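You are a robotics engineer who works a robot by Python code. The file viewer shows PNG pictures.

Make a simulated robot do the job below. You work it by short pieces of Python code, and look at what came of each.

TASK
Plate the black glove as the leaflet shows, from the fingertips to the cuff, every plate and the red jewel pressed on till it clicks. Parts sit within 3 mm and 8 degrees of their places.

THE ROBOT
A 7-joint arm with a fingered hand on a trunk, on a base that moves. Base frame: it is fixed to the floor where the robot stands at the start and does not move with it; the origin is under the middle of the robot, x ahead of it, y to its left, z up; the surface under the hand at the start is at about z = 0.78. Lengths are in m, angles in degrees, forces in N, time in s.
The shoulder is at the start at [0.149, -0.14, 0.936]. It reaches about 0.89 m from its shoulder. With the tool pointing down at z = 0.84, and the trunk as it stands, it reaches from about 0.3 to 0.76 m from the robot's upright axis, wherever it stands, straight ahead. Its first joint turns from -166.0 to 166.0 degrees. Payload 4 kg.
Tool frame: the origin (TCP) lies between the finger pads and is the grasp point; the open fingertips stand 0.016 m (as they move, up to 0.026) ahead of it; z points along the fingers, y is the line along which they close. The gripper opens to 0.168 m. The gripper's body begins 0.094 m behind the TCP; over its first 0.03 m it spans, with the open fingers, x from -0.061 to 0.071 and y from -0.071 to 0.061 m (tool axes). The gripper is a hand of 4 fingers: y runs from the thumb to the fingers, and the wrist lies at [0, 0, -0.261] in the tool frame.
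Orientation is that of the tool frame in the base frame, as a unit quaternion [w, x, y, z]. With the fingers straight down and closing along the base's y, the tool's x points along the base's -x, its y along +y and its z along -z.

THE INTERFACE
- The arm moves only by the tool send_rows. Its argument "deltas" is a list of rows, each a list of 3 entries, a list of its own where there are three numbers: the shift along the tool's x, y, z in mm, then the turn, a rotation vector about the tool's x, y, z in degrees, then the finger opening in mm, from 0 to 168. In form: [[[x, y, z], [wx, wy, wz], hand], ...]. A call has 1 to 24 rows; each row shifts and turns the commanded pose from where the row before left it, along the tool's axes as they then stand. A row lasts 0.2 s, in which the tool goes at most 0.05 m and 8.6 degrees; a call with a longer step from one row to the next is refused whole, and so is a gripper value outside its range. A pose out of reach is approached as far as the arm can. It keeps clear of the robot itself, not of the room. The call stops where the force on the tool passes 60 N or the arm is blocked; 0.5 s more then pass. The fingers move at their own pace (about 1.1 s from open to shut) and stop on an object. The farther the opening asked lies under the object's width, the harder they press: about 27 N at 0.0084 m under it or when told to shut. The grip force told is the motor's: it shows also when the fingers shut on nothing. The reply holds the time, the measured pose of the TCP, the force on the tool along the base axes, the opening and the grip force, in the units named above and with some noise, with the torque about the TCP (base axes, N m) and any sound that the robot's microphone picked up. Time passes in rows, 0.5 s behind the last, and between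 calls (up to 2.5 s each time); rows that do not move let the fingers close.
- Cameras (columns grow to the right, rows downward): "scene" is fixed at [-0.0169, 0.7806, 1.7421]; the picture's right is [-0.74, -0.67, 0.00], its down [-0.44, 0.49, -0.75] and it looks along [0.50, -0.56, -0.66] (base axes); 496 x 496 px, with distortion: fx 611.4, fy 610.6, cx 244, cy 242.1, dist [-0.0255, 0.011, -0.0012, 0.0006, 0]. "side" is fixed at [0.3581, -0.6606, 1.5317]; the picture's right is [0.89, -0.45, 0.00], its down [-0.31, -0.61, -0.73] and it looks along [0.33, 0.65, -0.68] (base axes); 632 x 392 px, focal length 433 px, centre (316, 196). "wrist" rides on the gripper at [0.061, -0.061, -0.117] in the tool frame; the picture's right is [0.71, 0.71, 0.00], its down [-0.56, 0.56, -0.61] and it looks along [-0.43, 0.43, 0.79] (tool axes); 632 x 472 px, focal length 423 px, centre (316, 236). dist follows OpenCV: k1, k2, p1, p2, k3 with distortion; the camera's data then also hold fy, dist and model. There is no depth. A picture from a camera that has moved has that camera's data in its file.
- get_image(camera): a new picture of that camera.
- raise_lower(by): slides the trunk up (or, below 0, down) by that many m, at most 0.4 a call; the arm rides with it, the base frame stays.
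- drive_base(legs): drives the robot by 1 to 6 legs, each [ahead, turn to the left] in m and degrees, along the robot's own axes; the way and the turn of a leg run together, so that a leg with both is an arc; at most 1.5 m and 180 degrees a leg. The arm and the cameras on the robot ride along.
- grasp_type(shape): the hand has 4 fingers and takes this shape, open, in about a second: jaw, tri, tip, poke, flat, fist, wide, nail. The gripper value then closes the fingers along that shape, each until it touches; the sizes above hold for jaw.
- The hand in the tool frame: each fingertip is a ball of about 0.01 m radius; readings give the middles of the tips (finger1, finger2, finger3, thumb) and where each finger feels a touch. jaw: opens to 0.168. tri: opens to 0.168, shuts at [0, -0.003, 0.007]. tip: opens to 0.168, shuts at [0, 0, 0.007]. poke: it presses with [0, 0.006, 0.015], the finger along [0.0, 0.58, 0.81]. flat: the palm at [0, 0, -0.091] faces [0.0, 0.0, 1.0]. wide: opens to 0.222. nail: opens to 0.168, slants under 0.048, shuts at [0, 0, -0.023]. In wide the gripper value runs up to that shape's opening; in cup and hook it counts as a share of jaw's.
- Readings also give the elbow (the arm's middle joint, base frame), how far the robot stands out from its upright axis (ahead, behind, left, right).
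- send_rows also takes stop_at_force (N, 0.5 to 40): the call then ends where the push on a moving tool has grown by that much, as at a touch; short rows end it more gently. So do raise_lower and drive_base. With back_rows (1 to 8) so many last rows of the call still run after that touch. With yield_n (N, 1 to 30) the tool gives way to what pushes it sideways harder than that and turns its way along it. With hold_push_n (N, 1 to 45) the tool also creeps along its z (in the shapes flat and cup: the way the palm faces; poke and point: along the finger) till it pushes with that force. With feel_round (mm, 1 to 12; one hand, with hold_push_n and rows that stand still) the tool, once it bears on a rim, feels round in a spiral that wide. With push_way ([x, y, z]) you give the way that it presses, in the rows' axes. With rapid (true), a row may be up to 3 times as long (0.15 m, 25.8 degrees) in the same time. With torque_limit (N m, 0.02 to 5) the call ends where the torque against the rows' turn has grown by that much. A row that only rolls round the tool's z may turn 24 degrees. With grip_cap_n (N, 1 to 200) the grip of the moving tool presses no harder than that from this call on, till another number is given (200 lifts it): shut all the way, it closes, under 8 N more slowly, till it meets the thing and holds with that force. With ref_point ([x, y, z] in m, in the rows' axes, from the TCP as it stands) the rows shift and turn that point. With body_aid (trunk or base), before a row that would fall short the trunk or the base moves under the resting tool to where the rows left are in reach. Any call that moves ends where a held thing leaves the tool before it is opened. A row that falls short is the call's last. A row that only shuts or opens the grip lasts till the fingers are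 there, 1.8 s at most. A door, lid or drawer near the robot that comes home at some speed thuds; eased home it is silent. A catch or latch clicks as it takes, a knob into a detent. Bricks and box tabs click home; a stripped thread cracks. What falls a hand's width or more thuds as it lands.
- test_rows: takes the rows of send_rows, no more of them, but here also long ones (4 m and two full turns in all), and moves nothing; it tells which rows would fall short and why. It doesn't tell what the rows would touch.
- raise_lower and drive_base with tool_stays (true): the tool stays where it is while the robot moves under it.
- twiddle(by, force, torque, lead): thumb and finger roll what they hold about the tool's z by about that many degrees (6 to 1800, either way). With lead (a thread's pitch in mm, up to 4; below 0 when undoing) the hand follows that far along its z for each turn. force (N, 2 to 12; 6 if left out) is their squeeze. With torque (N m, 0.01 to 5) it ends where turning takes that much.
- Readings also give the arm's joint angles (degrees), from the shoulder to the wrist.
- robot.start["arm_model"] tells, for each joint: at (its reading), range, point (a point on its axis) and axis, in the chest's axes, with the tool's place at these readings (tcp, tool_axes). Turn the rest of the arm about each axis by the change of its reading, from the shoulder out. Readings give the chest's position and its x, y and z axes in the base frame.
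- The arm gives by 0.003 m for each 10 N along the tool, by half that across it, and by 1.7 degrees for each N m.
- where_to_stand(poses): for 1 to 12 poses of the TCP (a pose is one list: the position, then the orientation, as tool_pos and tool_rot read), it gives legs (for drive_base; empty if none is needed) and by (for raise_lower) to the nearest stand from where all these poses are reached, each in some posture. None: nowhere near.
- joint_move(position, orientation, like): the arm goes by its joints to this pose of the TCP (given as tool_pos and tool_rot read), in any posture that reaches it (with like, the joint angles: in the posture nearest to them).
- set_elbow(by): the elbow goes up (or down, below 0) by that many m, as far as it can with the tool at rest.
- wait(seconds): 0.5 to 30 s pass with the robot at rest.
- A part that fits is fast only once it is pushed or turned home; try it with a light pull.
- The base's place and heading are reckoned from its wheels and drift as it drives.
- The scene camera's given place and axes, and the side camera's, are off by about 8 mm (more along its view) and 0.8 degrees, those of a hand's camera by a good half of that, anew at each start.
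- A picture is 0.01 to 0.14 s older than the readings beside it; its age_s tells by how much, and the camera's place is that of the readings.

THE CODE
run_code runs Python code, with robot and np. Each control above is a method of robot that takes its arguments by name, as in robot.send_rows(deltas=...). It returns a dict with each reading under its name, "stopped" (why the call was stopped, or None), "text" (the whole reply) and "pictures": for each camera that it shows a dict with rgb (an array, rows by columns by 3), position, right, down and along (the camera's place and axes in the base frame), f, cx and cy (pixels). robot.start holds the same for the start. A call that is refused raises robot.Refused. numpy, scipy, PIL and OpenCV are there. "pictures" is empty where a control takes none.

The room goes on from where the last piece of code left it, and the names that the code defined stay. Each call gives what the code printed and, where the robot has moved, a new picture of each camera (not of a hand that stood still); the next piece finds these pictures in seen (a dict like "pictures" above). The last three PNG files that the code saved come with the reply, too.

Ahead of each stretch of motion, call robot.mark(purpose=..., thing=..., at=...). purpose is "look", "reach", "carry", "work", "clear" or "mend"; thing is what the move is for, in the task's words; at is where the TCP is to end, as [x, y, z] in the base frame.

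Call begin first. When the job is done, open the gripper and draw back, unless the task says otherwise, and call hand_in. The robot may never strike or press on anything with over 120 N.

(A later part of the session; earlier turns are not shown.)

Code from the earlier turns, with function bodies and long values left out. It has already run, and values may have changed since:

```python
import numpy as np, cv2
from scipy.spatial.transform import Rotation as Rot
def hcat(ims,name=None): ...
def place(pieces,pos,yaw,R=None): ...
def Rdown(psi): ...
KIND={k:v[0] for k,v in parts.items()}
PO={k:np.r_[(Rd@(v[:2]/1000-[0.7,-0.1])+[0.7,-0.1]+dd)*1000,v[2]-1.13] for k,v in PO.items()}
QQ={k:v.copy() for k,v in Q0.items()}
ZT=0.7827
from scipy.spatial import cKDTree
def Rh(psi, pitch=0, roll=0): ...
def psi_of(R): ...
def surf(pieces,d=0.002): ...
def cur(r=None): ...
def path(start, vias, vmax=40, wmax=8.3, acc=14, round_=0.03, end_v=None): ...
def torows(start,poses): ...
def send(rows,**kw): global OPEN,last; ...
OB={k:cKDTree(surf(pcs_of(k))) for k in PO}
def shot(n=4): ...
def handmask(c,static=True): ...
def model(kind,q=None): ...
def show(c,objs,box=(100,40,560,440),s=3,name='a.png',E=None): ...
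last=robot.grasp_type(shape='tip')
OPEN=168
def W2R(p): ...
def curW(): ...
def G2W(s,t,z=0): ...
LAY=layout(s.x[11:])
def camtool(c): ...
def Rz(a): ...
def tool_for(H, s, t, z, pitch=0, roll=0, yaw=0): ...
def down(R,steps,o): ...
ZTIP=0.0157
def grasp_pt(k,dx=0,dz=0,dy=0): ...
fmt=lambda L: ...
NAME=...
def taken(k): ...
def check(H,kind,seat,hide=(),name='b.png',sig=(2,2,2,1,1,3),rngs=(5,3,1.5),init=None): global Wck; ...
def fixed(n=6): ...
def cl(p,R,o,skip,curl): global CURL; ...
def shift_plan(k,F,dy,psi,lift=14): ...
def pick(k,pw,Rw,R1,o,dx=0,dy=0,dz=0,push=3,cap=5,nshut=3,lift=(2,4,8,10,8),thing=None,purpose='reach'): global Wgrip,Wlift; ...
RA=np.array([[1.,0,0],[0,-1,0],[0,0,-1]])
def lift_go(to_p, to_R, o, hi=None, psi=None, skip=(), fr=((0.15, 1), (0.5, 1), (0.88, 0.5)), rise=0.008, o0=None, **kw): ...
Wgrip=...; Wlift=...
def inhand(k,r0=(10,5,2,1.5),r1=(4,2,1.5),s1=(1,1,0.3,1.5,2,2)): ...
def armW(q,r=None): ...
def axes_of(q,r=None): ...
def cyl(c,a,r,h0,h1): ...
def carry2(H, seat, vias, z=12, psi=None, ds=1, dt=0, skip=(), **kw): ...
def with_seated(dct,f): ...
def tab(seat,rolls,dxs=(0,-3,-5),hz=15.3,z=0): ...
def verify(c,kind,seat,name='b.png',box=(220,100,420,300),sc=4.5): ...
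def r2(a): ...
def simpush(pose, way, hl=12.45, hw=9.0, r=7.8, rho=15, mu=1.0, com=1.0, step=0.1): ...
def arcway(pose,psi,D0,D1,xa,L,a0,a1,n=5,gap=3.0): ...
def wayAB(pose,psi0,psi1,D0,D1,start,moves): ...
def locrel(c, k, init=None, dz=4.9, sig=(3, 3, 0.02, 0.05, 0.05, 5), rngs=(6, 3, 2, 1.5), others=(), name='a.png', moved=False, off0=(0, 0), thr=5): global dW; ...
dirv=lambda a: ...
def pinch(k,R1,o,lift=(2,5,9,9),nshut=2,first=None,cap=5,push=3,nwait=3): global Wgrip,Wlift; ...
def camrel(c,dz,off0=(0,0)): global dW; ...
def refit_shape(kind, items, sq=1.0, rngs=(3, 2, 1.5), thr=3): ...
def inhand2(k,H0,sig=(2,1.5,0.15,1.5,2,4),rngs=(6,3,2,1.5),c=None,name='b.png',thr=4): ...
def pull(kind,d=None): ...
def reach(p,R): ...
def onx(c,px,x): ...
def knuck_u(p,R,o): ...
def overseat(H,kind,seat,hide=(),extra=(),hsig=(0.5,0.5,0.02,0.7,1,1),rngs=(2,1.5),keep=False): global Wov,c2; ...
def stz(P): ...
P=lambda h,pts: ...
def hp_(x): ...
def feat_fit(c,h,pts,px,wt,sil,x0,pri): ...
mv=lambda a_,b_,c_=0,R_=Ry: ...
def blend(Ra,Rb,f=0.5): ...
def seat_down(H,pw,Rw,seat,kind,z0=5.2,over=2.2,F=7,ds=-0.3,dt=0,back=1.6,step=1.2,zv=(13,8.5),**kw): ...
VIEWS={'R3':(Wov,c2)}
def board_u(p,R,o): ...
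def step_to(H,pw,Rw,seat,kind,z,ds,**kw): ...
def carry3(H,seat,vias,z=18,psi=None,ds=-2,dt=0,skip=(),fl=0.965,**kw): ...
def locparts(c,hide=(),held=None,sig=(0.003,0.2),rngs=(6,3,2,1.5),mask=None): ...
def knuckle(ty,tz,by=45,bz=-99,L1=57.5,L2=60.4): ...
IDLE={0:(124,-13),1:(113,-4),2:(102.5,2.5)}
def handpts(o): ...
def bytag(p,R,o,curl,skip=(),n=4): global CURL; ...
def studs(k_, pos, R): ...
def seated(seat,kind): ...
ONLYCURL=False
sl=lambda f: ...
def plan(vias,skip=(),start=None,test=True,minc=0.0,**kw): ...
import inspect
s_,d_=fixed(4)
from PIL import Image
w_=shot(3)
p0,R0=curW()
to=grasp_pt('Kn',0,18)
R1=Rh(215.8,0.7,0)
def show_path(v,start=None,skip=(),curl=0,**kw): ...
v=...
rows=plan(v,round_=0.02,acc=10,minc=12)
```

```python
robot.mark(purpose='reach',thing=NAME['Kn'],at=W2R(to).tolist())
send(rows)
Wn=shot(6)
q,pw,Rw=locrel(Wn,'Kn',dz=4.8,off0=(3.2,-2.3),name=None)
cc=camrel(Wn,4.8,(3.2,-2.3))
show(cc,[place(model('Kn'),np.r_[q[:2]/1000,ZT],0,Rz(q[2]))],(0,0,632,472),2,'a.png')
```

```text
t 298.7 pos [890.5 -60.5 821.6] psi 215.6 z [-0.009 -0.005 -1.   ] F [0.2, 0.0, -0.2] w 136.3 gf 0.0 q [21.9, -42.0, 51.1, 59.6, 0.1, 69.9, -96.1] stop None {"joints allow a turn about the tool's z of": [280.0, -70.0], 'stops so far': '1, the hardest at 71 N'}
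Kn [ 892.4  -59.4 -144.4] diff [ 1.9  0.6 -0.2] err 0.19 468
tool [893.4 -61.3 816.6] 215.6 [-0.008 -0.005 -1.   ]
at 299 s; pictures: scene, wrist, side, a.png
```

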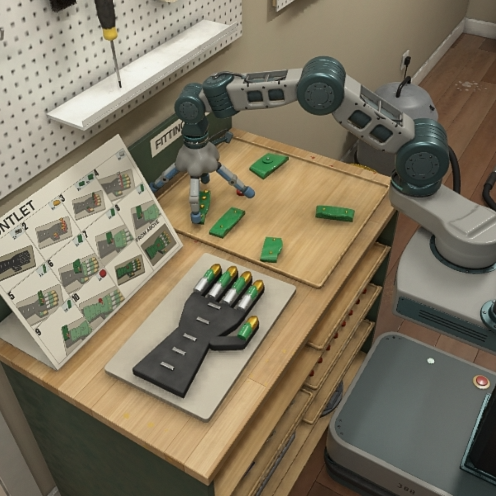

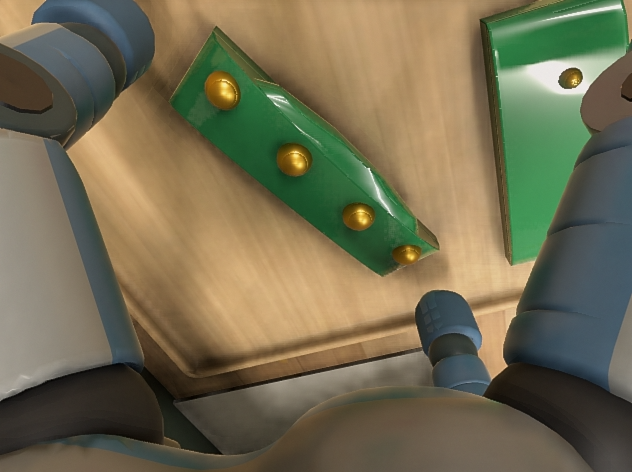

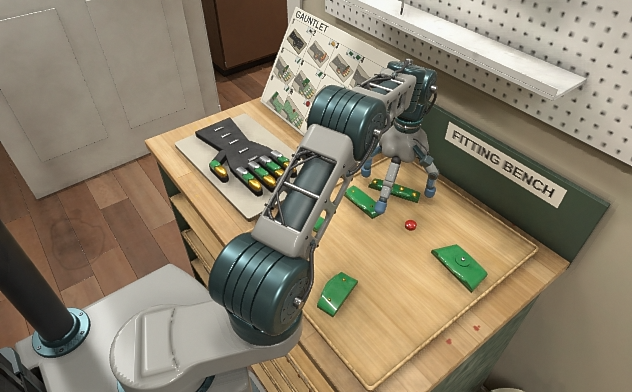

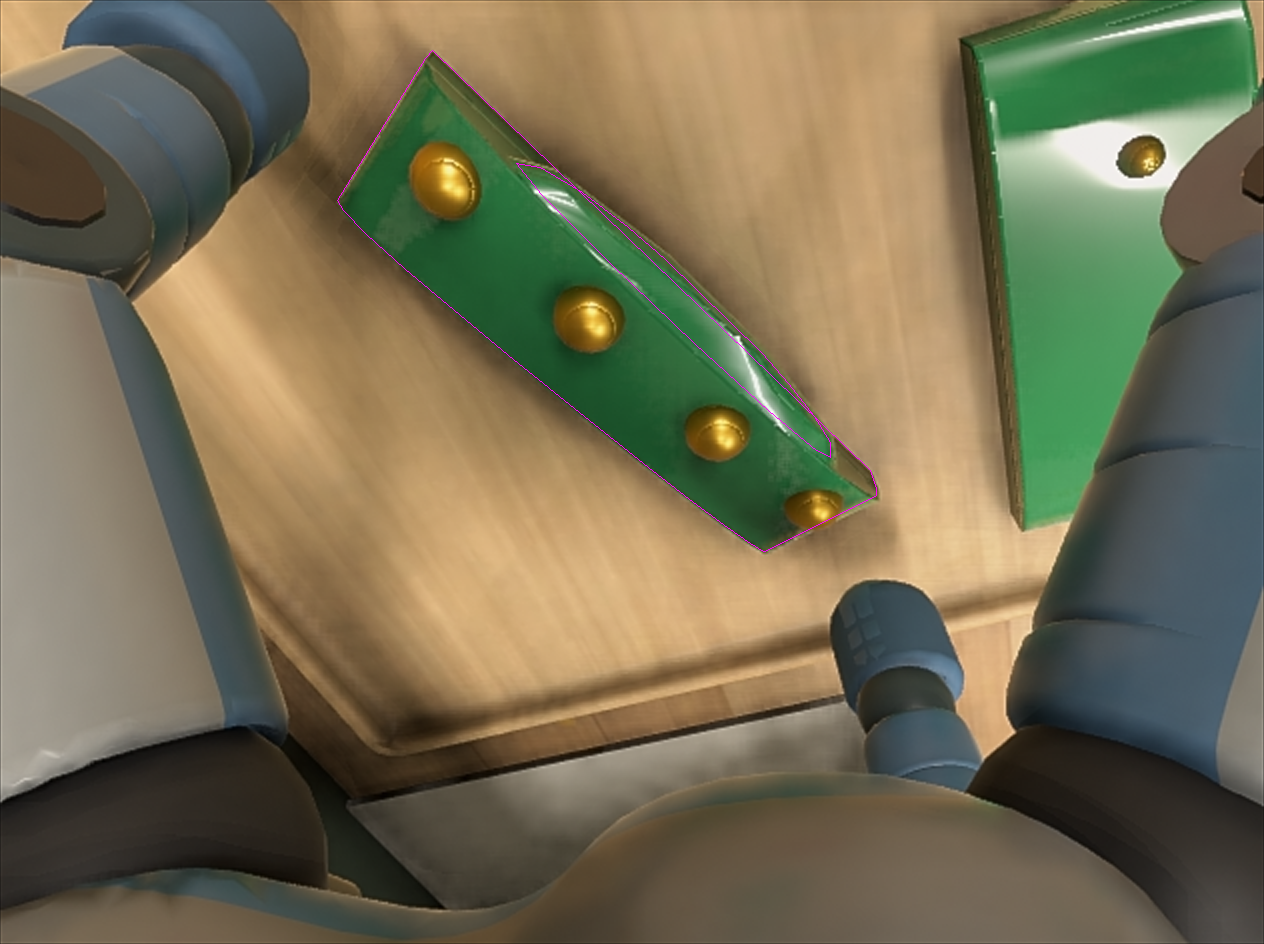

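```python
PO['Kn']=q
qc,_,_=locrel(Wn,'cC',dz=4.8,off0=(3.2,-2.3),name=None)
def setob(k):
    OB[k]=cKDTree(np.r_[surf(place(model(KIND[k]),np.r_[PO[k][:2]/1000,ZT],0,Rz(PO[k][2]))),studs(KIND[k],np.r_[PO[k][:2]/1000,ZT],Rz(PO[k][2]))])
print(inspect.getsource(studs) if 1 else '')
setob('Kn'); old=PO['cC'].copy(); PO['cC']=qc; setob('cC')
for pit in (0,0.7,1.5):
  for dpsi in (0,2,4):
    R1=Rh(215.6+dpsi,pit,0); g=grasp_pt('Kn',0,0)
    print(pit,dpsi,[fmt(bytag(g,R1,125,cu,skip=('Kn',),n=3)) for cu in (2,)], fmt(bytag(g,R1,138,0,n=2)))
print(IDLE,ONLYCURL,ZTIP)
```

```text
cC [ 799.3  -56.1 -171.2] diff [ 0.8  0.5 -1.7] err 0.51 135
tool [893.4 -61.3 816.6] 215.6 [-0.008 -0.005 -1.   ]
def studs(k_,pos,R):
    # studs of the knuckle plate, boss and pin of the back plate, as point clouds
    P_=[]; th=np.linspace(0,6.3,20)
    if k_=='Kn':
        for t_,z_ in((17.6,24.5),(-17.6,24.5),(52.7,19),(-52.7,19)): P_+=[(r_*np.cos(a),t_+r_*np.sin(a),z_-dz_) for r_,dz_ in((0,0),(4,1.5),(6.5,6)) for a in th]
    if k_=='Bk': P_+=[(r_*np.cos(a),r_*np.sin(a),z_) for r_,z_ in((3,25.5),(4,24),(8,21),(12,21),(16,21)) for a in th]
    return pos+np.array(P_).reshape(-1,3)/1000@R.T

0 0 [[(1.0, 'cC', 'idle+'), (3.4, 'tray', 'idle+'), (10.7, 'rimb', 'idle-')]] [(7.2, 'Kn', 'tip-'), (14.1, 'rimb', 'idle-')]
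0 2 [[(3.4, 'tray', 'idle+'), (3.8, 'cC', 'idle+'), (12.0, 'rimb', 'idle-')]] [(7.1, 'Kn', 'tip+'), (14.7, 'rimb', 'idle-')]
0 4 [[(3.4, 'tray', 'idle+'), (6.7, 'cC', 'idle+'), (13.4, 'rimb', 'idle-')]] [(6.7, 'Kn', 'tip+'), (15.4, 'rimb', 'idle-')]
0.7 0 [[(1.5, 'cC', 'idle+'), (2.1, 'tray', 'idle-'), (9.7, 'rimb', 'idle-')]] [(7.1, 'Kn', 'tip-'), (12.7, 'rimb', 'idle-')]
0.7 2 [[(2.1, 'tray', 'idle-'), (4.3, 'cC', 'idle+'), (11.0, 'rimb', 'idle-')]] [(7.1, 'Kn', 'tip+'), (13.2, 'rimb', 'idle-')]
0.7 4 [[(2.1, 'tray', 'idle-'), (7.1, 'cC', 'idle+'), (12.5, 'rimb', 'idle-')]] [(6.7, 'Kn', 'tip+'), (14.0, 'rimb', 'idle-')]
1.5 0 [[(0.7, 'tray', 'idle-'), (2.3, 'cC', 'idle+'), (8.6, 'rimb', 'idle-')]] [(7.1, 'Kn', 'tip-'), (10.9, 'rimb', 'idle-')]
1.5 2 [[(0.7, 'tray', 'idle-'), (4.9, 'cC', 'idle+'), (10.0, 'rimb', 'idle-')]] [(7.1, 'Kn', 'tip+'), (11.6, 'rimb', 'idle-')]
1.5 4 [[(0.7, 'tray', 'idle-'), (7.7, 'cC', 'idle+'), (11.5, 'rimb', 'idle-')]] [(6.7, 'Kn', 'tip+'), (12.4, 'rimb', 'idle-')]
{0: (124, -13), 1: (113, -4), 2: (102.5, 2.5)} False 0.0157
at 299 s; pictures: none, as the robot has not moved
```

```python
R1=Rh(215.6+2.0,0.7,0)
print(fmt(bytag(grasp_pt('Kn',1.0,0),R1,125,2,skip=('Kn',),n=3)))
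pick('Kn',pw,Rw,R1,137,dx=1.0,nshut=2,lift=(2,5,9,9))
hcat([Wgrip['rgb'],Wlift['rgb']],'a.png') if False else None
Image.fromarray(np.hstack([np.clip(Wgrip['rgb'],0,255),np.clip(Wlift['rgb'],0,255)]).astype(np.uint8)).save('a.png')
```

```text
[(2.1, 'tray', 'idle-'), (4.8, 'cC', 'idle+'), (11.7, 'rimb', 'idle-')]
4 rows, clearance (np.float64(3.1), 'tray', 'idle', 3)
t 300.0 pos [887.6 -60.  804.4] psi 217.8 z [-0.012 -0.008 -1.   ] F [0.4, -0.3, 0.0] w 136.3 gf 0.0 q [22.0, -42.4, 52.6, 60.3, 0.3, 68.0, -98.2] stop None {"joints allow a turn about the tool's z of": [280.0, -70.0], 'stops so far': '1, the hardest at 71 N'}
t 301.7 pos [889.4 -58.9 801.9] psi 217.7 z [-0.009 -0.01  -1.   ] F [-0.5, 0.5, 4.6] w 119.7 gf 5.0 q [22.0, -42.5, 52.9, 60.4, 0.6, 67.5, -98.3] stop None {'mean force': [0.2, -0.06, 2.26], 'touch': [None, [-0.0019, 0.069, 0.012], None, [-0.0013, -0.0653, 0.0109]], "joints allow a turn about the tool's z of": [280.0, -70.0], 'stops so far': '1, the hardest at 71 N'}
[[0.123, -0.0001, -0.0117], [0.0006, 0.0718, 0.0061], [-0.123, -0.0005, -0.0109], [-0.0001, -0.0687, 0.0071]]
t 302.9 pos [890.1 -58.7 825.6] psi 217.8 z [-0.012 -0.008 -1.   ] F [-0.1, 0.0, -0.4] w 119.6 gf 5.6 q [21.3, -41.6, 50.7, 59.6, 0.3, 70.6, -98.3] stop None {'touch': [None, [0.001, 0.0624, 0.0093], None, [0.0, -0.0639, 0.0103]], "joints allow a turn about the tool's z of": [280.0, -70.0], 'stops so far': '1, the hardest at 71 N'}
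[[0.1114, 0.0, -0.0017], [-0.0002, 0.069, 0.0066], [-0.1022, -0.0003, 0.0032], [-0.0001, -0.0687, 0.0071]]
at 303 s; pictures: scene, wrist, side, a.png
```

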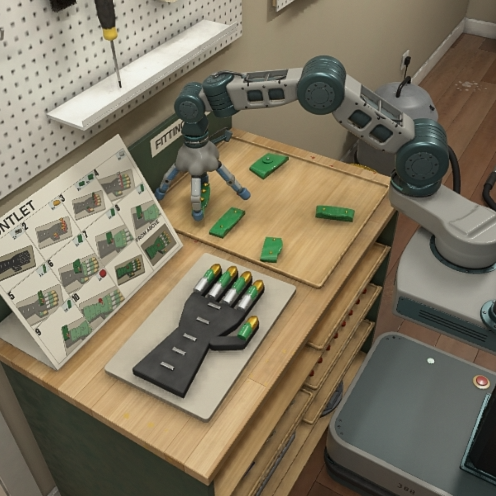

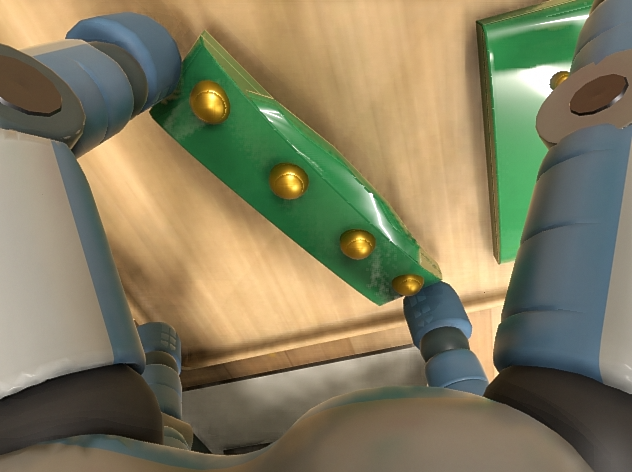

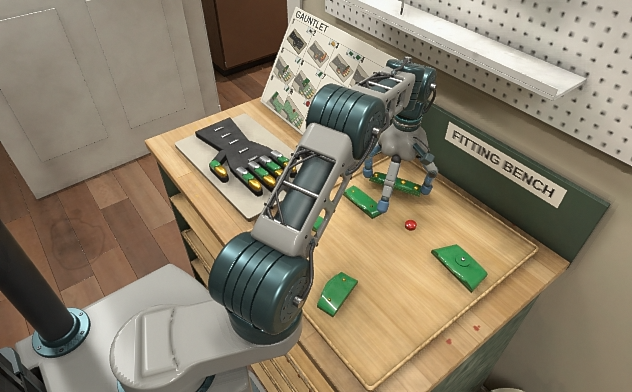

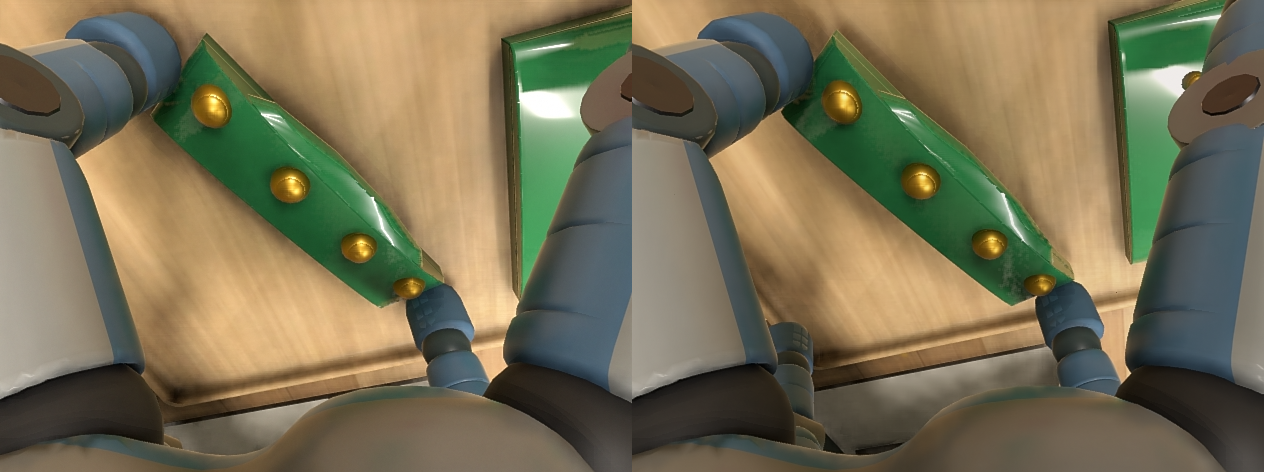

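```python
Wlift=shot(6)
H0=(np.array([-0.001,0.0,0.016]),RA@Rz(-2.0))
print(RA)
H=inhand2('Kn',H0,sig=(2,2,1,3,5,2),rngs=(6,3,2,1.5),name=None)
ct=camtool(Wlift)
show(ct,[place(model('Kn'),H[0],0,H[1])],(100,0,520,340),3,'a.png')
print(last['fingertips'])
```

```text
[[ 1.  0.  0.]
 [ 0. -1.  0.]
 [ 0.  0. -1.]]
in hand [-0.98 -0.27 14.52] [177.77   4.43  -0.  ] [-2.23  4.43 -0.  ] err 0.16 467
[[0.1114, 0.0, -0.0017], [-0.0002, 0.069, 0.0066], [-0.1022, -0.0003, 0.0032], [-0.0001, -0.0687, 0.0071]]
at 303 s; pictures: a.png
```

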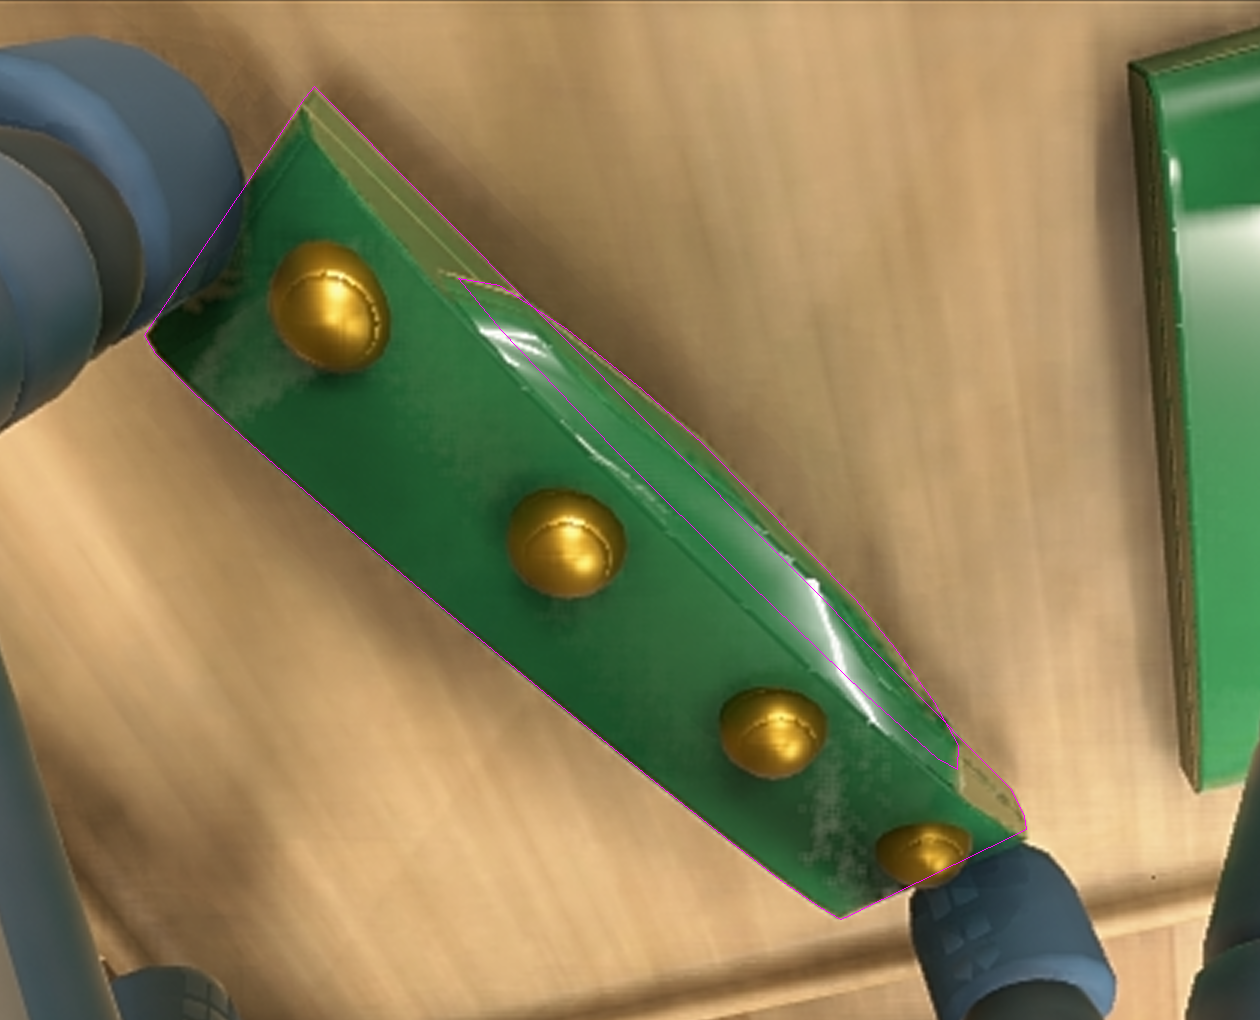

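```python
for nm,c in (('grip',Wgrip),('lift',Wlift)):
    for sp in (5,0.01):
        print(nm,sp,end=' ')
        inhand2('Kn',(np.array([-0.001,0.0,0.0155]),RA@Rz(-2.0)@Rot.from_euler('y',0.7,degrees=True).as_matrix()),sig=(2,2,1,3,sp,2),rngs=(6,3,2,1.5),name=None,c=c)
```

```text
grip 5 in hand [-1.19  0.72 13.92] [177.82   4.21  -0.08] [-2.18  4.21 -0.08] err 0.19 484
grip 0.01 in hand [-0.81  0.75 13.61] [177.85   0.7   -0.15] [-2.15  0.7  -0.15] err 0.13 431
lift 5 in hand [-0.98 -0.26 14.52] [177.77   4.44  -0.  ] [-2.23  4.44 -0.  ] err 0.16 468
lift 0.01 in hand [-0.46 -0.26 14.04] [177.83   0.7   -0.04] [-2.17  0.7  -0.04] err 0.12 424
at 303 s; pictures: none, as the robot has not moved
```

```python
r=robot.get_image(camera='wrist'); print(r.keys()); print(r['text'])
for nm in ['Wn','Wgrip','Wlift']:
    print(nm,globals()[nm]['r']['fingertips'],globals()[nm]['r'].get('tool_pos'))
print(list(VIEWS.keys()))
```

```text
dict_keys(['stopped', 'text', 'taken', 'pictures'])
taken
Wn [[0.1234, -0.0001, -0.0118], [-0.0002, 0.0782, 0.0062], [-0.1238, 0.0001, -0.0126], [-0.0001, -0.0783, 0.0073]] [0.8905, -0.0605, 0.8216]
Wgrip [[0.123, -0.0001, -0.0117], [0.0006, 0.0718, 0.0061], [-0.123, -0.0005, -0.0109], [-0.0001, -0.0687, 0.0071]] [0.8894, -0.0589, 0.8019]
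Wlift [[0.1114, 0.0, -0.0017], [-0.0002, 0.069, 0.0066], [-0.1022, -0.0003, 0.0032], [-0.0001, -0.0687, 0.0071]] [0.8901, -0.0587, 0.8256]
['R3', 'R3b', 'P3', 'Bk1', 'Bk2', 'Bk3']
at 303 s; pictures: none, as the robot has not moved
```

```python
cN=camrel(Wn,4.8,(3.2,-2.3)); cG=camtool(Wgrip); cL=camtool(Wlift)
cG['mask']=handmask(Wgrip); cL['mask']=handmask(Wlift)
Rp=RA@Rz(-2.15)@Rot.from_euler('y',0.7,degrees=True).as_matrix()
items=[(cN,np.r_[PO['Kn'][:2]/1000,ZT],Rz(PO['Kn'][2]),[2,2,0.5,0.2,0.2,1]),(cG,np.array([-0.001,0.0012,0.0145]),Rp,[2,2,0.4,0.2,0.2,1]),(cL,np.array([-0.001,0.0001,0.0148]),Rp,[2,0.5,0.6,0.5,2,1])]
qn=refit_shape('Kn',items,sq=1.0)
print(QQ['Kn'])
```

```text
shape [ 30.06 122.63 128.11   6.5    7.28  12.19  22.06   6.77  84.62  13.09   2.36]
poses [[-0.05  0.34 -0.   -0.2  -0.05 -0.07]
 [-0.2  -0.18 -0.14 -0.06  0.04  0.04]
 [ 0.02 -0.14  0.16  0.01 -0.19  0.1 ]]
[0.11, 0.09, 0.08]
[ 29.9067 121.7203 127.7161   6.6663   6.4813  12.2227  19.9219   5.8752  86.981   14.       2.3254]
at 303 s; pictures: none, as the robot has not moved
```

```python
QQ['Kn']=qn
H=inhand2('Kn',(np.array([-0.001,0.0,0.0149]),Rp),sig=(2,2,0.3,3,2,2),rngs=(3,2,1.5),name=None)
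taken('Kn')
IDLE[2]=(102.3,3.0)
for pit in (-1,0,0.7,1.5,2.5):
    p1,R1=tool_for(H,0,0,0,pitch=pit)
    print(pit,[fmt(bytag(p1,R1,122,cu,n=4)) for cu in (1,2)])
```

```text
in hand [-0.97 -0.04 14.94] [177.75   0.89   0.02] [-2.25  0.89  0.02] err 0.08 458
-1 [[(0.3, 'onT1', 'tip+'), (2.7, 'glove', 'tip+'), (3.4, 'onR1', 'idle+'), (5.7, 'onI3', 'tip+')], [(-3.4, 'onR1', 'idle+'), (-2.4, 'ribs', 'idle-'), (-0.5, 'glove', 'idle-'), (0.3, 'onT1', 'tip+')]]
0 [[(0.3, 'onT1', 'tip+'), (1.9, 'onR1', 'idle+'), (2.7, 'glove', 'tip+'), (5.5, 'onI3', 'tip+')], [(-4.7, 'onR1', 'idle+'), (-1.2, 'ribs', 'idle-'), (0.3, 'onT1', 'tip+'), (1.2, 'glove', 'idle-')]]
0.7 [[(0.3, 'onT1', 'tip+'), (0.8, 'onR1', 'idle+'), (2.6, 'glove', 'tip+'), (5.4, 'onI3', 'tip+')], [(-5.4, 'onR1', 'idle+'), (-0.2, 'ribs', 'idle-'), (0.3, 'onT1', 'tip+'), (2.1, 'onM1', 'idle+')]]
1.5 [[(-0.4, 'onR1', 'idle+'), (0.4, 'onT1', 'tip+'), (2.6, 'glove', 'tip+'), (5.3, 'onI3', 'tip+')], [(-6.1, 'onR1', 'idle+'), (0.4, 'onT1', 'tip+'), (0.9, 'ribs', 'idle-'), (1.8, 'onM1', 'idle+')]]
2.5 [[(-1.8, 'onR1', 'idle+'), (0.4, 'onT1', 'tip+'), (2.6, 'glove', 'tip+'), (5.2, 'onI3', 'tip+')], [(-6.3, 'onR1', 'idle+'), (0.1, 'glove', 'idle+'), (0.4, 'onT1', 'tip+'), (1.6, 'onM1', 'idle+')]]
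at 303 s; pictures: none, as the robot has not moved
```

```python
print(G2W(0,0,0), tool_for(H,-2,0,18))
CURL=2
def vias_of(H,seat,vias,z=18,ds=-2,fl=0.965,**kw):
    p0,R0=curW(); p1,R1=tool_for(H,LAY[seat][0]+ds,LAY[seat][1],z,**kw); a=psi_of(R0)%360; b=psi_of(R1)%360
    sl=lambda f:Rh(a+(b-a)*f)@Rot.from_rotvec((1-f)*Rot.from_matrix(Rdown(a).T@R0).as_rotvec()+f*Rot.from_matrix(Rdown(b).T@R1).as_rotvec()).as_matrix()
    v=[(np.array(q[:3]),sl(q[3]),0) for q in vias]; q=np.array(vias[-1][:3]); u=(q-p1)[:2]; u=u/np.linalg.norm(u)*0.010
    return v+[(np.r_[p1[:2]+u,max(q[2]-0.004,p1[2]+0.008)],sl(fl),0),(p1,R1,0)]
def audit(v,o,curl=2,start=None,skip=(),**kw):
    st=start or (*curW(),OPEN); poses=path(st,v,**kw); m=[]
    for p_,R_,o_ in poses:
        b=bytag(p_,R_,o if o else o_,curl,skip=skip,n=3); print((p_*1000).round(0),round(psi_of(R_)%360,1),fmt(b)); m.append(b[0][0])
    return poses,min(m)
v=vias_of(H,'K',[(0.86,-0.068,0.845,0.05),(0.775,-0.06,0.866,0.42),(0.715,0.04,0.868,0.8)])
poses,m=audit(v,122,acc=14,round_=0.03,wmax=8.5)
```

```text
[0.6162 0.1873 0.8123] (array([0.6159, 0.1886, 0.8453]), array([[ 0.2438, -0.9698,  0.0028],
       [-0.9697, -0.2438, -0.0153],
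       [ 0.0155,  0.001 , -0.9999]]))
[883. -61. 826.] 218.6 [(25.0, 'cC', 'idle+'), (29.2, 'tray', 'idle-'), (36.6, 'shelf', 'body-')]
[866. -66. 840.] 220.5 [(31.1, 'cC', 'tip+'), (38.8, 'shelf', 'body-'), (42.7, 'tray', 'idle-')]
[839. -66. 850.] 227.2 [(35.7, 'cC', 'tip+'), (49.5, 'leaflet', 'idle-'), (53.2, 'tray', 'idle-')]
[812. -63. 857.] 235.1 [(30.1, 'leaflet', 'idle-'), (45.4, 'cC', 'tip+'), (57.2, 'rim', 'idle-')]
[785. -59. 863.] 243.0 [(35.6, 'leaflet', 'idle-'), (58.2, 'cC', 'tip-'), (60.8, 'rim', 'idle-')]
[763. -39. 866.] 250.9 [(56.5, 'cC', 'tip-'), (61.4, 'leaflet', 'idle-'), (63.4, 'cA', 'tip+')]
[744.  -8. 867.] 258.8 [(55.8, 'cC', 'tip-'), (62.4, 'cA', 'tip+'), (63.2, 'rim', 'tip+')]
[725.  24. 868.] 266.7 [(44.4, 'onP2', 'idle-'), (45.4, 'onP1', 'idle-'), (52.5, 'glove', 'idle-')]
[705.  55. 868.] 272.0 [(29.2, 'onP3', 'idle-'), (33.8, 'onP2', 'idle-'), (34.3, 'onM1', 'tip+')]
[684.  86. 867.] 274.4 [(25.5, 'onM2', 'tip+'), (26.0, 'onM1', 'tip+'), (29.3, 'onP3', 'idle-')]
[664. 117. 866.] 276.8 [(22.1, 'onI2', 'tip+'), (26.1, 'onM2', 'tip+'), (28.2, 'onI1', 'tip+')]
[643. 148. 865.] 279.3 [(19.4, 'onI3', 'tip+'), (27.0, 'onI2', 'tip+'), (32.7, 'onM3', 'tip+')]
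[625. 175. 863.] 281.4 [(25.1, 'onI3', 'tip+'), (28.7, 'onP3', 'tip-'), (28.8, 'onR1', 'idle+')]
[618. 186. 851.] 283.4 [(15.2, 'onT1', 'tip+'), (16.0, 'onR1', 'idle+'), (17.8, 'onR2', 'idle+')]
[616. 189. 845.] 284.1 [(9.6, 'onT1', 'tip+'), (10.7, 'onR1', 'idle+'), (12.1, 'onR2', 'idle+')]
at 303 s; pictures: none, as the robot has not moved
```

```python
def carry4(H,seat,vias,o,z=18,ds=-2,minc=8,round_=0.03,acc=14,skip=(),**kw):
    v=vias_of(H,seat,vias,z=z,ds=ds,**kw); st=(*curW(),OPEN); poses=path(st,v,acc=acc,round_=round_,wmax=8.5)
    m=min([bytag(p_,R_,o,2,skip=skip,n=1)[0] for p_,R_,_ in poses]); rows=torows(st,poses); print(len(rows),'rows',m)
    if m[0]<minc: raise RuntimeError('too near')
    assert len(rows)<=24
    t=robot.test_rows(deltas=rows)['text'].split('\n')[0]; print(t)
    if 'every row' not in t: raise RuntimeError(t)
    return rows,v[-1][0]
rows,p1=carry4(H,'K',[(0.86,-0.070,0.845,0.05),(0.775,-0.064,0.866,0.42),(0.712,0.04,0.868,0.8)],122)
print(OPEN,rows[0],rows[-1])
robot.mark(purpose='carry',thing=NAME['Kn'],at=W2R(p1).tolist())
send(rows); print(last['fingertips'])
H,pw,Rw=overseat(H,'Kn','K',hsig=(0.7,0.7,0.05,0.7,2,1))
```

```text
15 rows (9.6, 'onT1', 'tip+')
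every row is in reach
0 [[7.009, 2.112, -5.474], [0.011, 0.001, -0.758], 0.0] [[-2.986, 1.02, 5.716], [0.011, 0.001, -0.713], 0.0]
t 306.4 pos [614.8 188.9 848.7] psi 284.0 z [ 0.009 -0.017 -1.   ] F [0.3, 0.6, -1.3] w 118.9 gf 4.7 q [5.3, -67.1, 41.9, 70.1, 2.3, 68.6, -124.9] stop None {'touch': [None, [0.0016, 0.0621, 0.0092], None, [-0.0009, -0.0621, 0.0095]], "joints allow a turn about the tool's z of": [300.0, -40.0], 'stops so far': '1, the hardest at 71 N'}
[[0.1114, 0.0, -0.0017], [-0.0002, 0.069, 0.0066], [-0.1022, -0.0003, 0.0032], [-0.0001, -0.0687, 0.0071]]
in hand moved [0.11 0.15 0.41 0.03 0.82 0.02] 0.15 [-0.85 -0.19 14.53]
located: shift [1.44 0.15 0.8 ] [0.06 0.14 0.01] n 571 med 0.8
K s,t,z [-1.34 -0.11 16.7 ] yaw,pitch,roll [-0.07  0.78  0.29]
dW [-0.9  0.9  5.2]
at 306 s; pictures: scene, wrist, side, b.png
```

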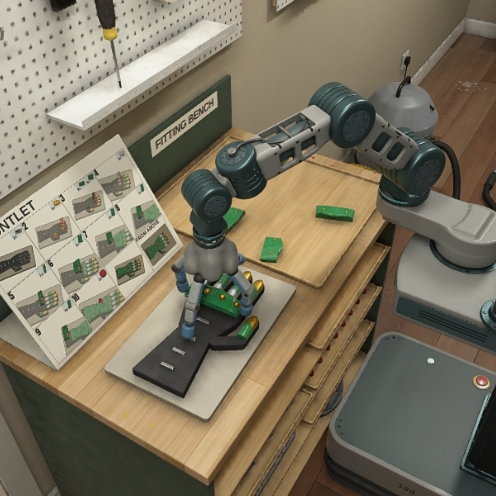

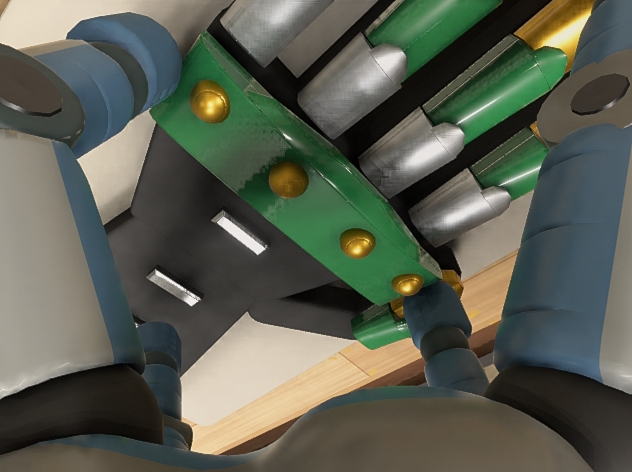

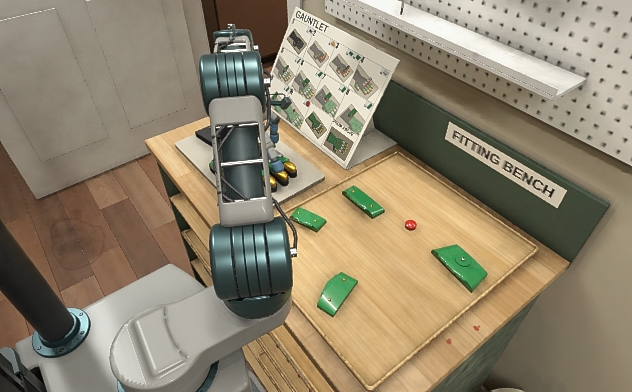

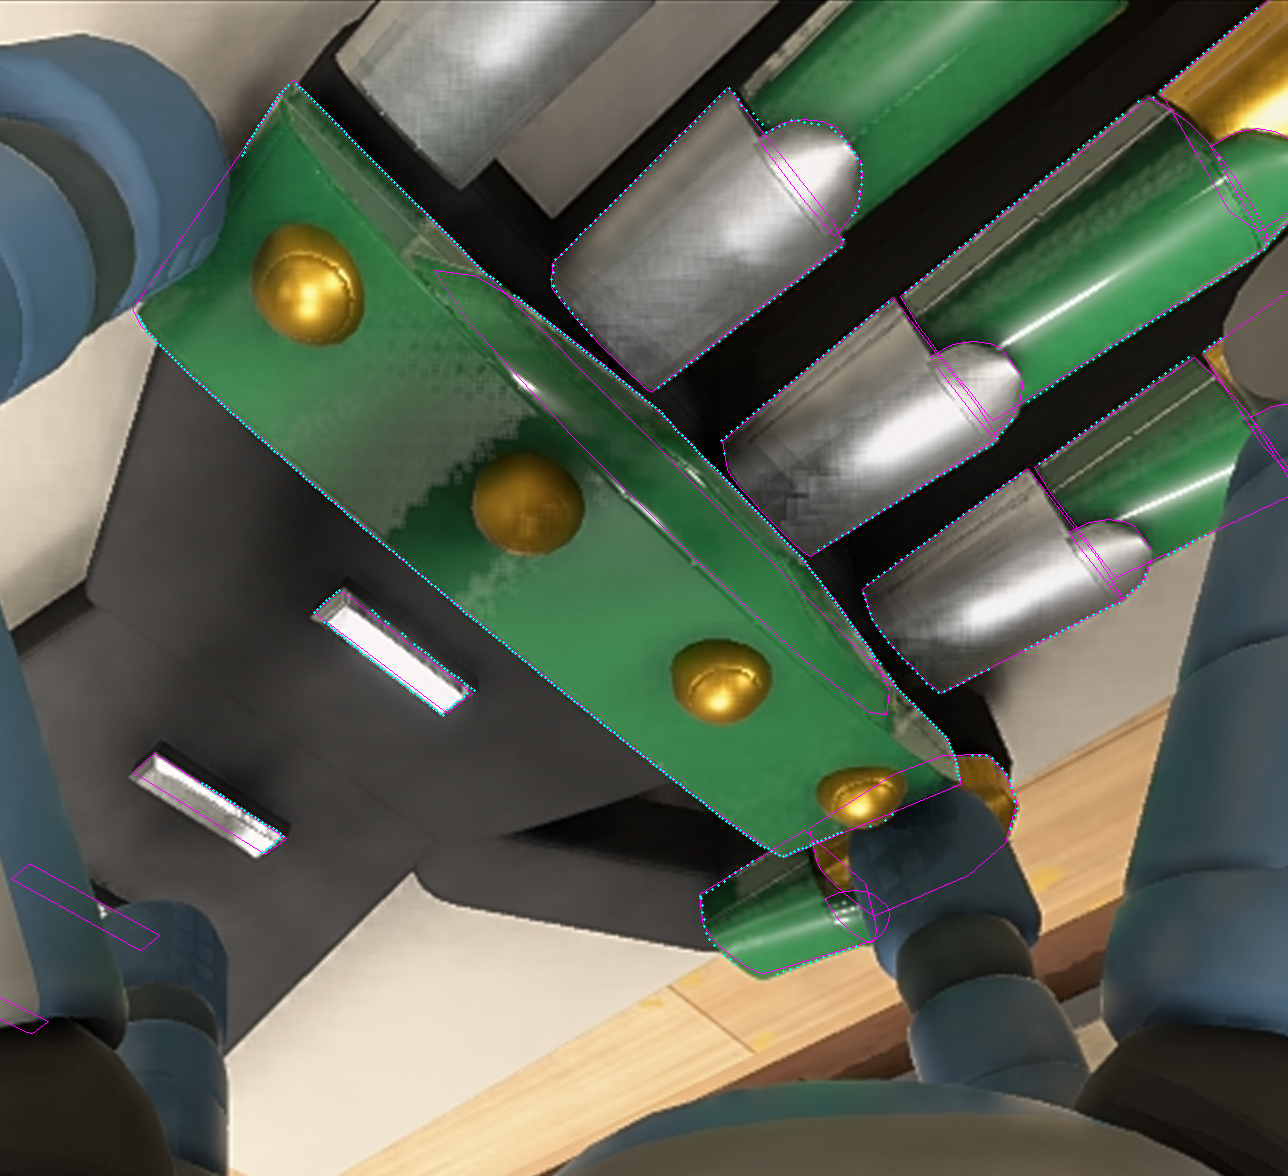

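```python
IDLE[1]=(111.4,-1.7)
for pit in (0.5,1.0,1.5):
    p1,R1=tool_for(H,0,0,0,pitch=pit)
    print(pit,[fmt(bytag(p1,R1,122,cu,n=4)) for cu in (1,2)])
ok=seat_down(H,pw,Rw,'K','Kn',F=9,pitch=1.0,back=1.6,ds=-0.4,over=2.5); print(ok,last['fingertips'])
_=check(H,'Kn','K')
```

```text
0.5 [[(-0.0, 'onT1', 'tip+'), (0.1, 'onR1', 'idle+'), (2.3, 'glove', 'tip+'), (5.8, 'onI3', 'tip+')], [(-4.4, 'onR1', 'idle+'), (-1.9, 'ribs', 'idle-'), (-0.0, 'onT1', 'tip+'), (0.2, 'glove', 'idle-')]]
1.0 [[(-0.6, 'onR1', 'idle+'), (-0.0, 'onT1', 'tip+'), (2.3, 'glove', 'tip+'), (5.7, 'onI3', 'tip+')], [(-4.9, 'onR1', 'idle+'), (-1.2, 'ribs', 'idle-'), (-0.0, 'onT1', 'tip+'), (1.1, 'glove', 'idle-')]]
1.5 [[(-1.3, 'onR1', 'idle+'), (-0.0, 'onT1', 'tip+'), (2.2, 'glove', 'tip+'), (5.3, 'onM1', 'idle+')], [(-5.4, 'onR1', 'idle+'), (-0.6, 'ribs', 'idle-'), (-0.0, 'onT1', 'tip+'), (1.8, 'onM1', 'idle+')]]
t 308.8 pos [615.2 186.8 833. ] psi 284.0 z [ 0.002 -0.014 -1.   ] F [-0.1, -1.5, 4.4] w 118.9 gf 5.2 q [5.9, -67.0, 43.4, 71.0, 0.8, 66.3, -124.1] stop None {'touch': [None, [0.0009, 0.0632, 0.0088], None, [-0.0004, -0.0622, 0.0088]], "joints allow a turn about the tool's z of": [300.0, -40.0], 'heard': 'snap', 'stops so far': '1, the hardest at 71 N'}
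True [[0.1114, 0.0, -0.0017], [0.0, 0.0701, 0.0062], [-0.1022, -0.0003, 0.0032], [-0.0001, -0.0687, 0.0071]]
located: shift [ 1.08  1.58 -0.74] [-0.15  0.18  0.15] n 582 med 0.74
seen K s,t,z [-0.07  0.08  0.87] yaw,pitch,roll [-0.09 -0.46  0.11]
as held K s,t,z [-0.49  0.64  0.11] yaw,pitch,roll [-0.    0.89 -0.26]
at 309 s; pictures: scene, wrist, side, b.png
```

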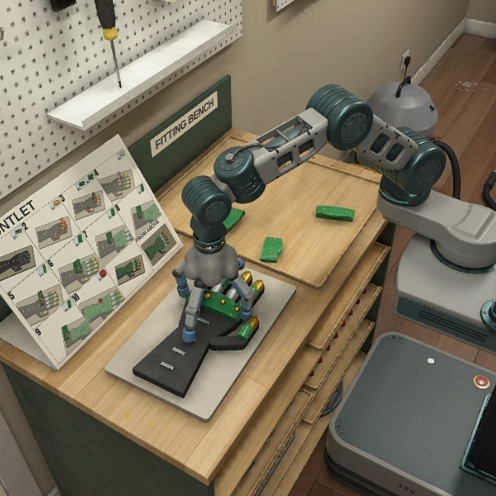

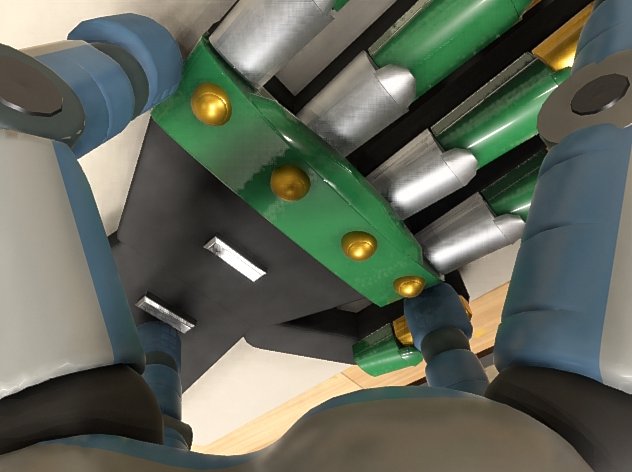

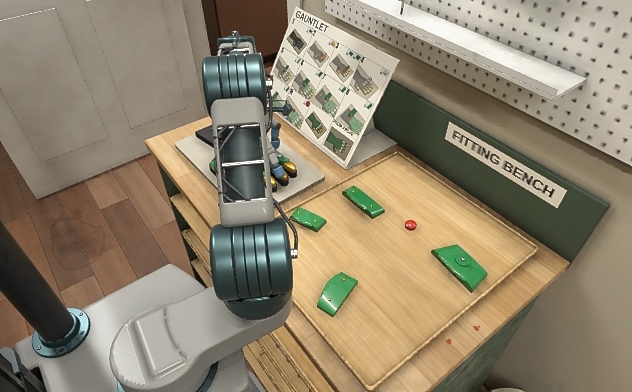

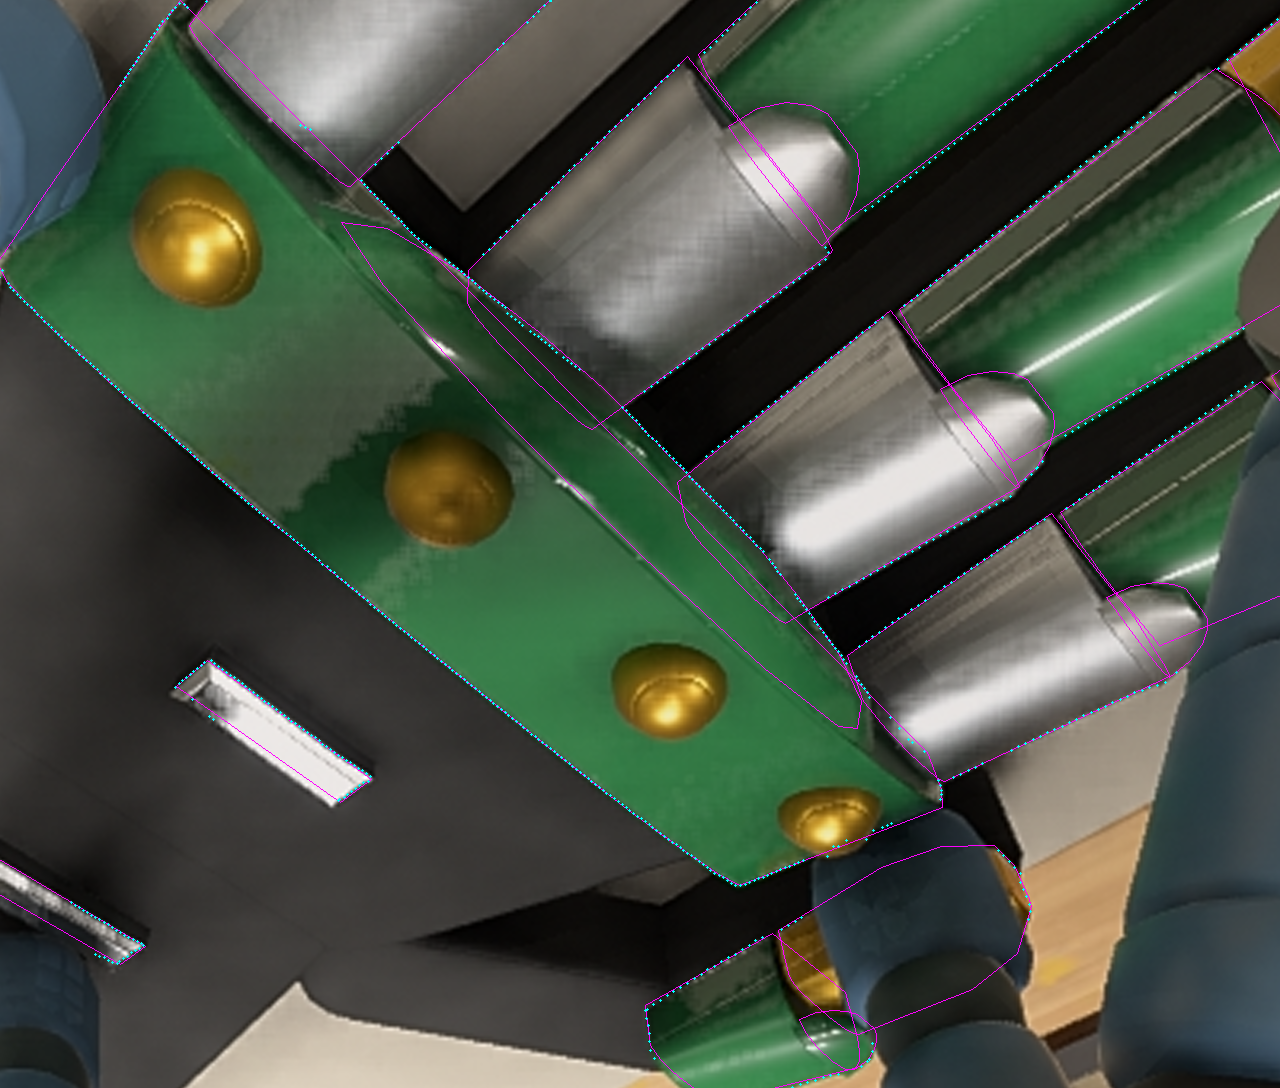

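```python
pull('Kn',4.0)
Wp=shot(4); verify(Wp,'Kn','K',name=None); print(last['fingertips'])
```

```text
t 309.6 pos [616.  187.4 834.1] psi 283.8 z [ 0.    -0.016 -1.   ] F [-0.2, -0.4, 0.2] w 118.7 gf 5.0 q [5.8, -66.9, 43.2, 71.0, 0.7, 66.6, -124.0] stop None {'mean force': [0.01, -0.27, -0.23], 'touch': [None, [0.0003, 0.062, 0.0088], None, [-0.0001, -0.0627, 0.0106]], "joints allow a turn about the tool's z of": [300.0, -40.0], 'stops so far': '1, the hardest at 71 N'}
located: shift [1.53 0.82 0.48] [-0.11  0.17  0.06] n 585 med 0.73
K s,t,z [-0.2   0.11  0.74] yaw,pitch,roll [-0.02 -0.    0.  ]
err 0.13 379
[[0.1114, 0.0, -0.0017], [-0.0002, 0.0682, 0.0061], [-0.1022, -0.0003, 0.0032], [-0.0001, -0.0687, 0.0071]]
at 310 s; pictures: scene, wrist, side
```

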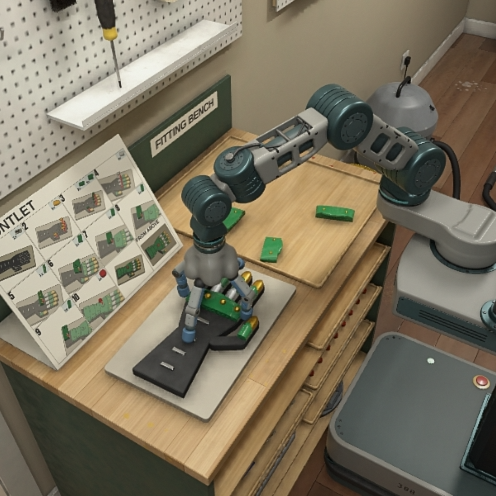

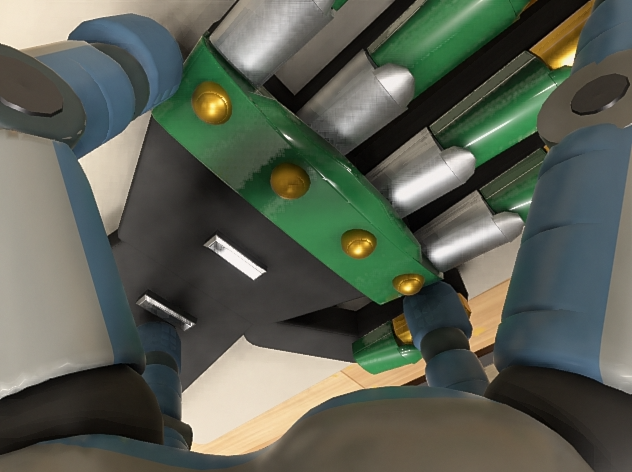

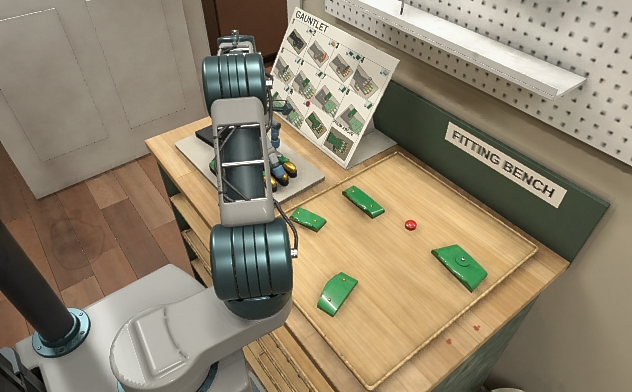

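```python
robot.mark(purpose='work',thing=NAME['Kn'],at=(cur()[0]+[0,0,0.001]).tolist())
send(down(cur()[1],[-2,0,0],0))
Wp=shot(4); verify(Wp,'Kn','K',name=None); print(last['fingertips'])
```

```text
t 310.5 pos [616.2 188.6 837. ] psi 284.0 z [-0.004 -0.015 -1.   ] F [-0.3, 0.3, 1.8] w 116.6 gf 5.2 q [5.6, -66.6, 43.0, 70.7, 0.4, 67.1, -123.9] stop None {'mean force': [-0.31, -0.29, -0.35], 'touch': [None, [0.0005, 0.0625, 0.0107], None, [0.0017, -0.0617, 0.0112]], "joints allow a turn about the tool's z of": [300.0, -40.0], 'stops so far': '1, the hardest at 71 N'}
located: shift [0.54 1.68 0.02] [-0.13  0.22  0.19] n 582 med 0.78
K s,t,z [-0.3   0.08  0.65] yaw,pitch,roll [ 0.02 -0.    0.  ]
err 0.12 376
[[0.1114, 0.0, -0.0017], [-0.0001, 0.0679, 0.0063], [-0.1022, -0.0003, 0.0032], [0.0001, -0.068, 0.0074]]
at 311 s; pictures: scene, wrist, side
```

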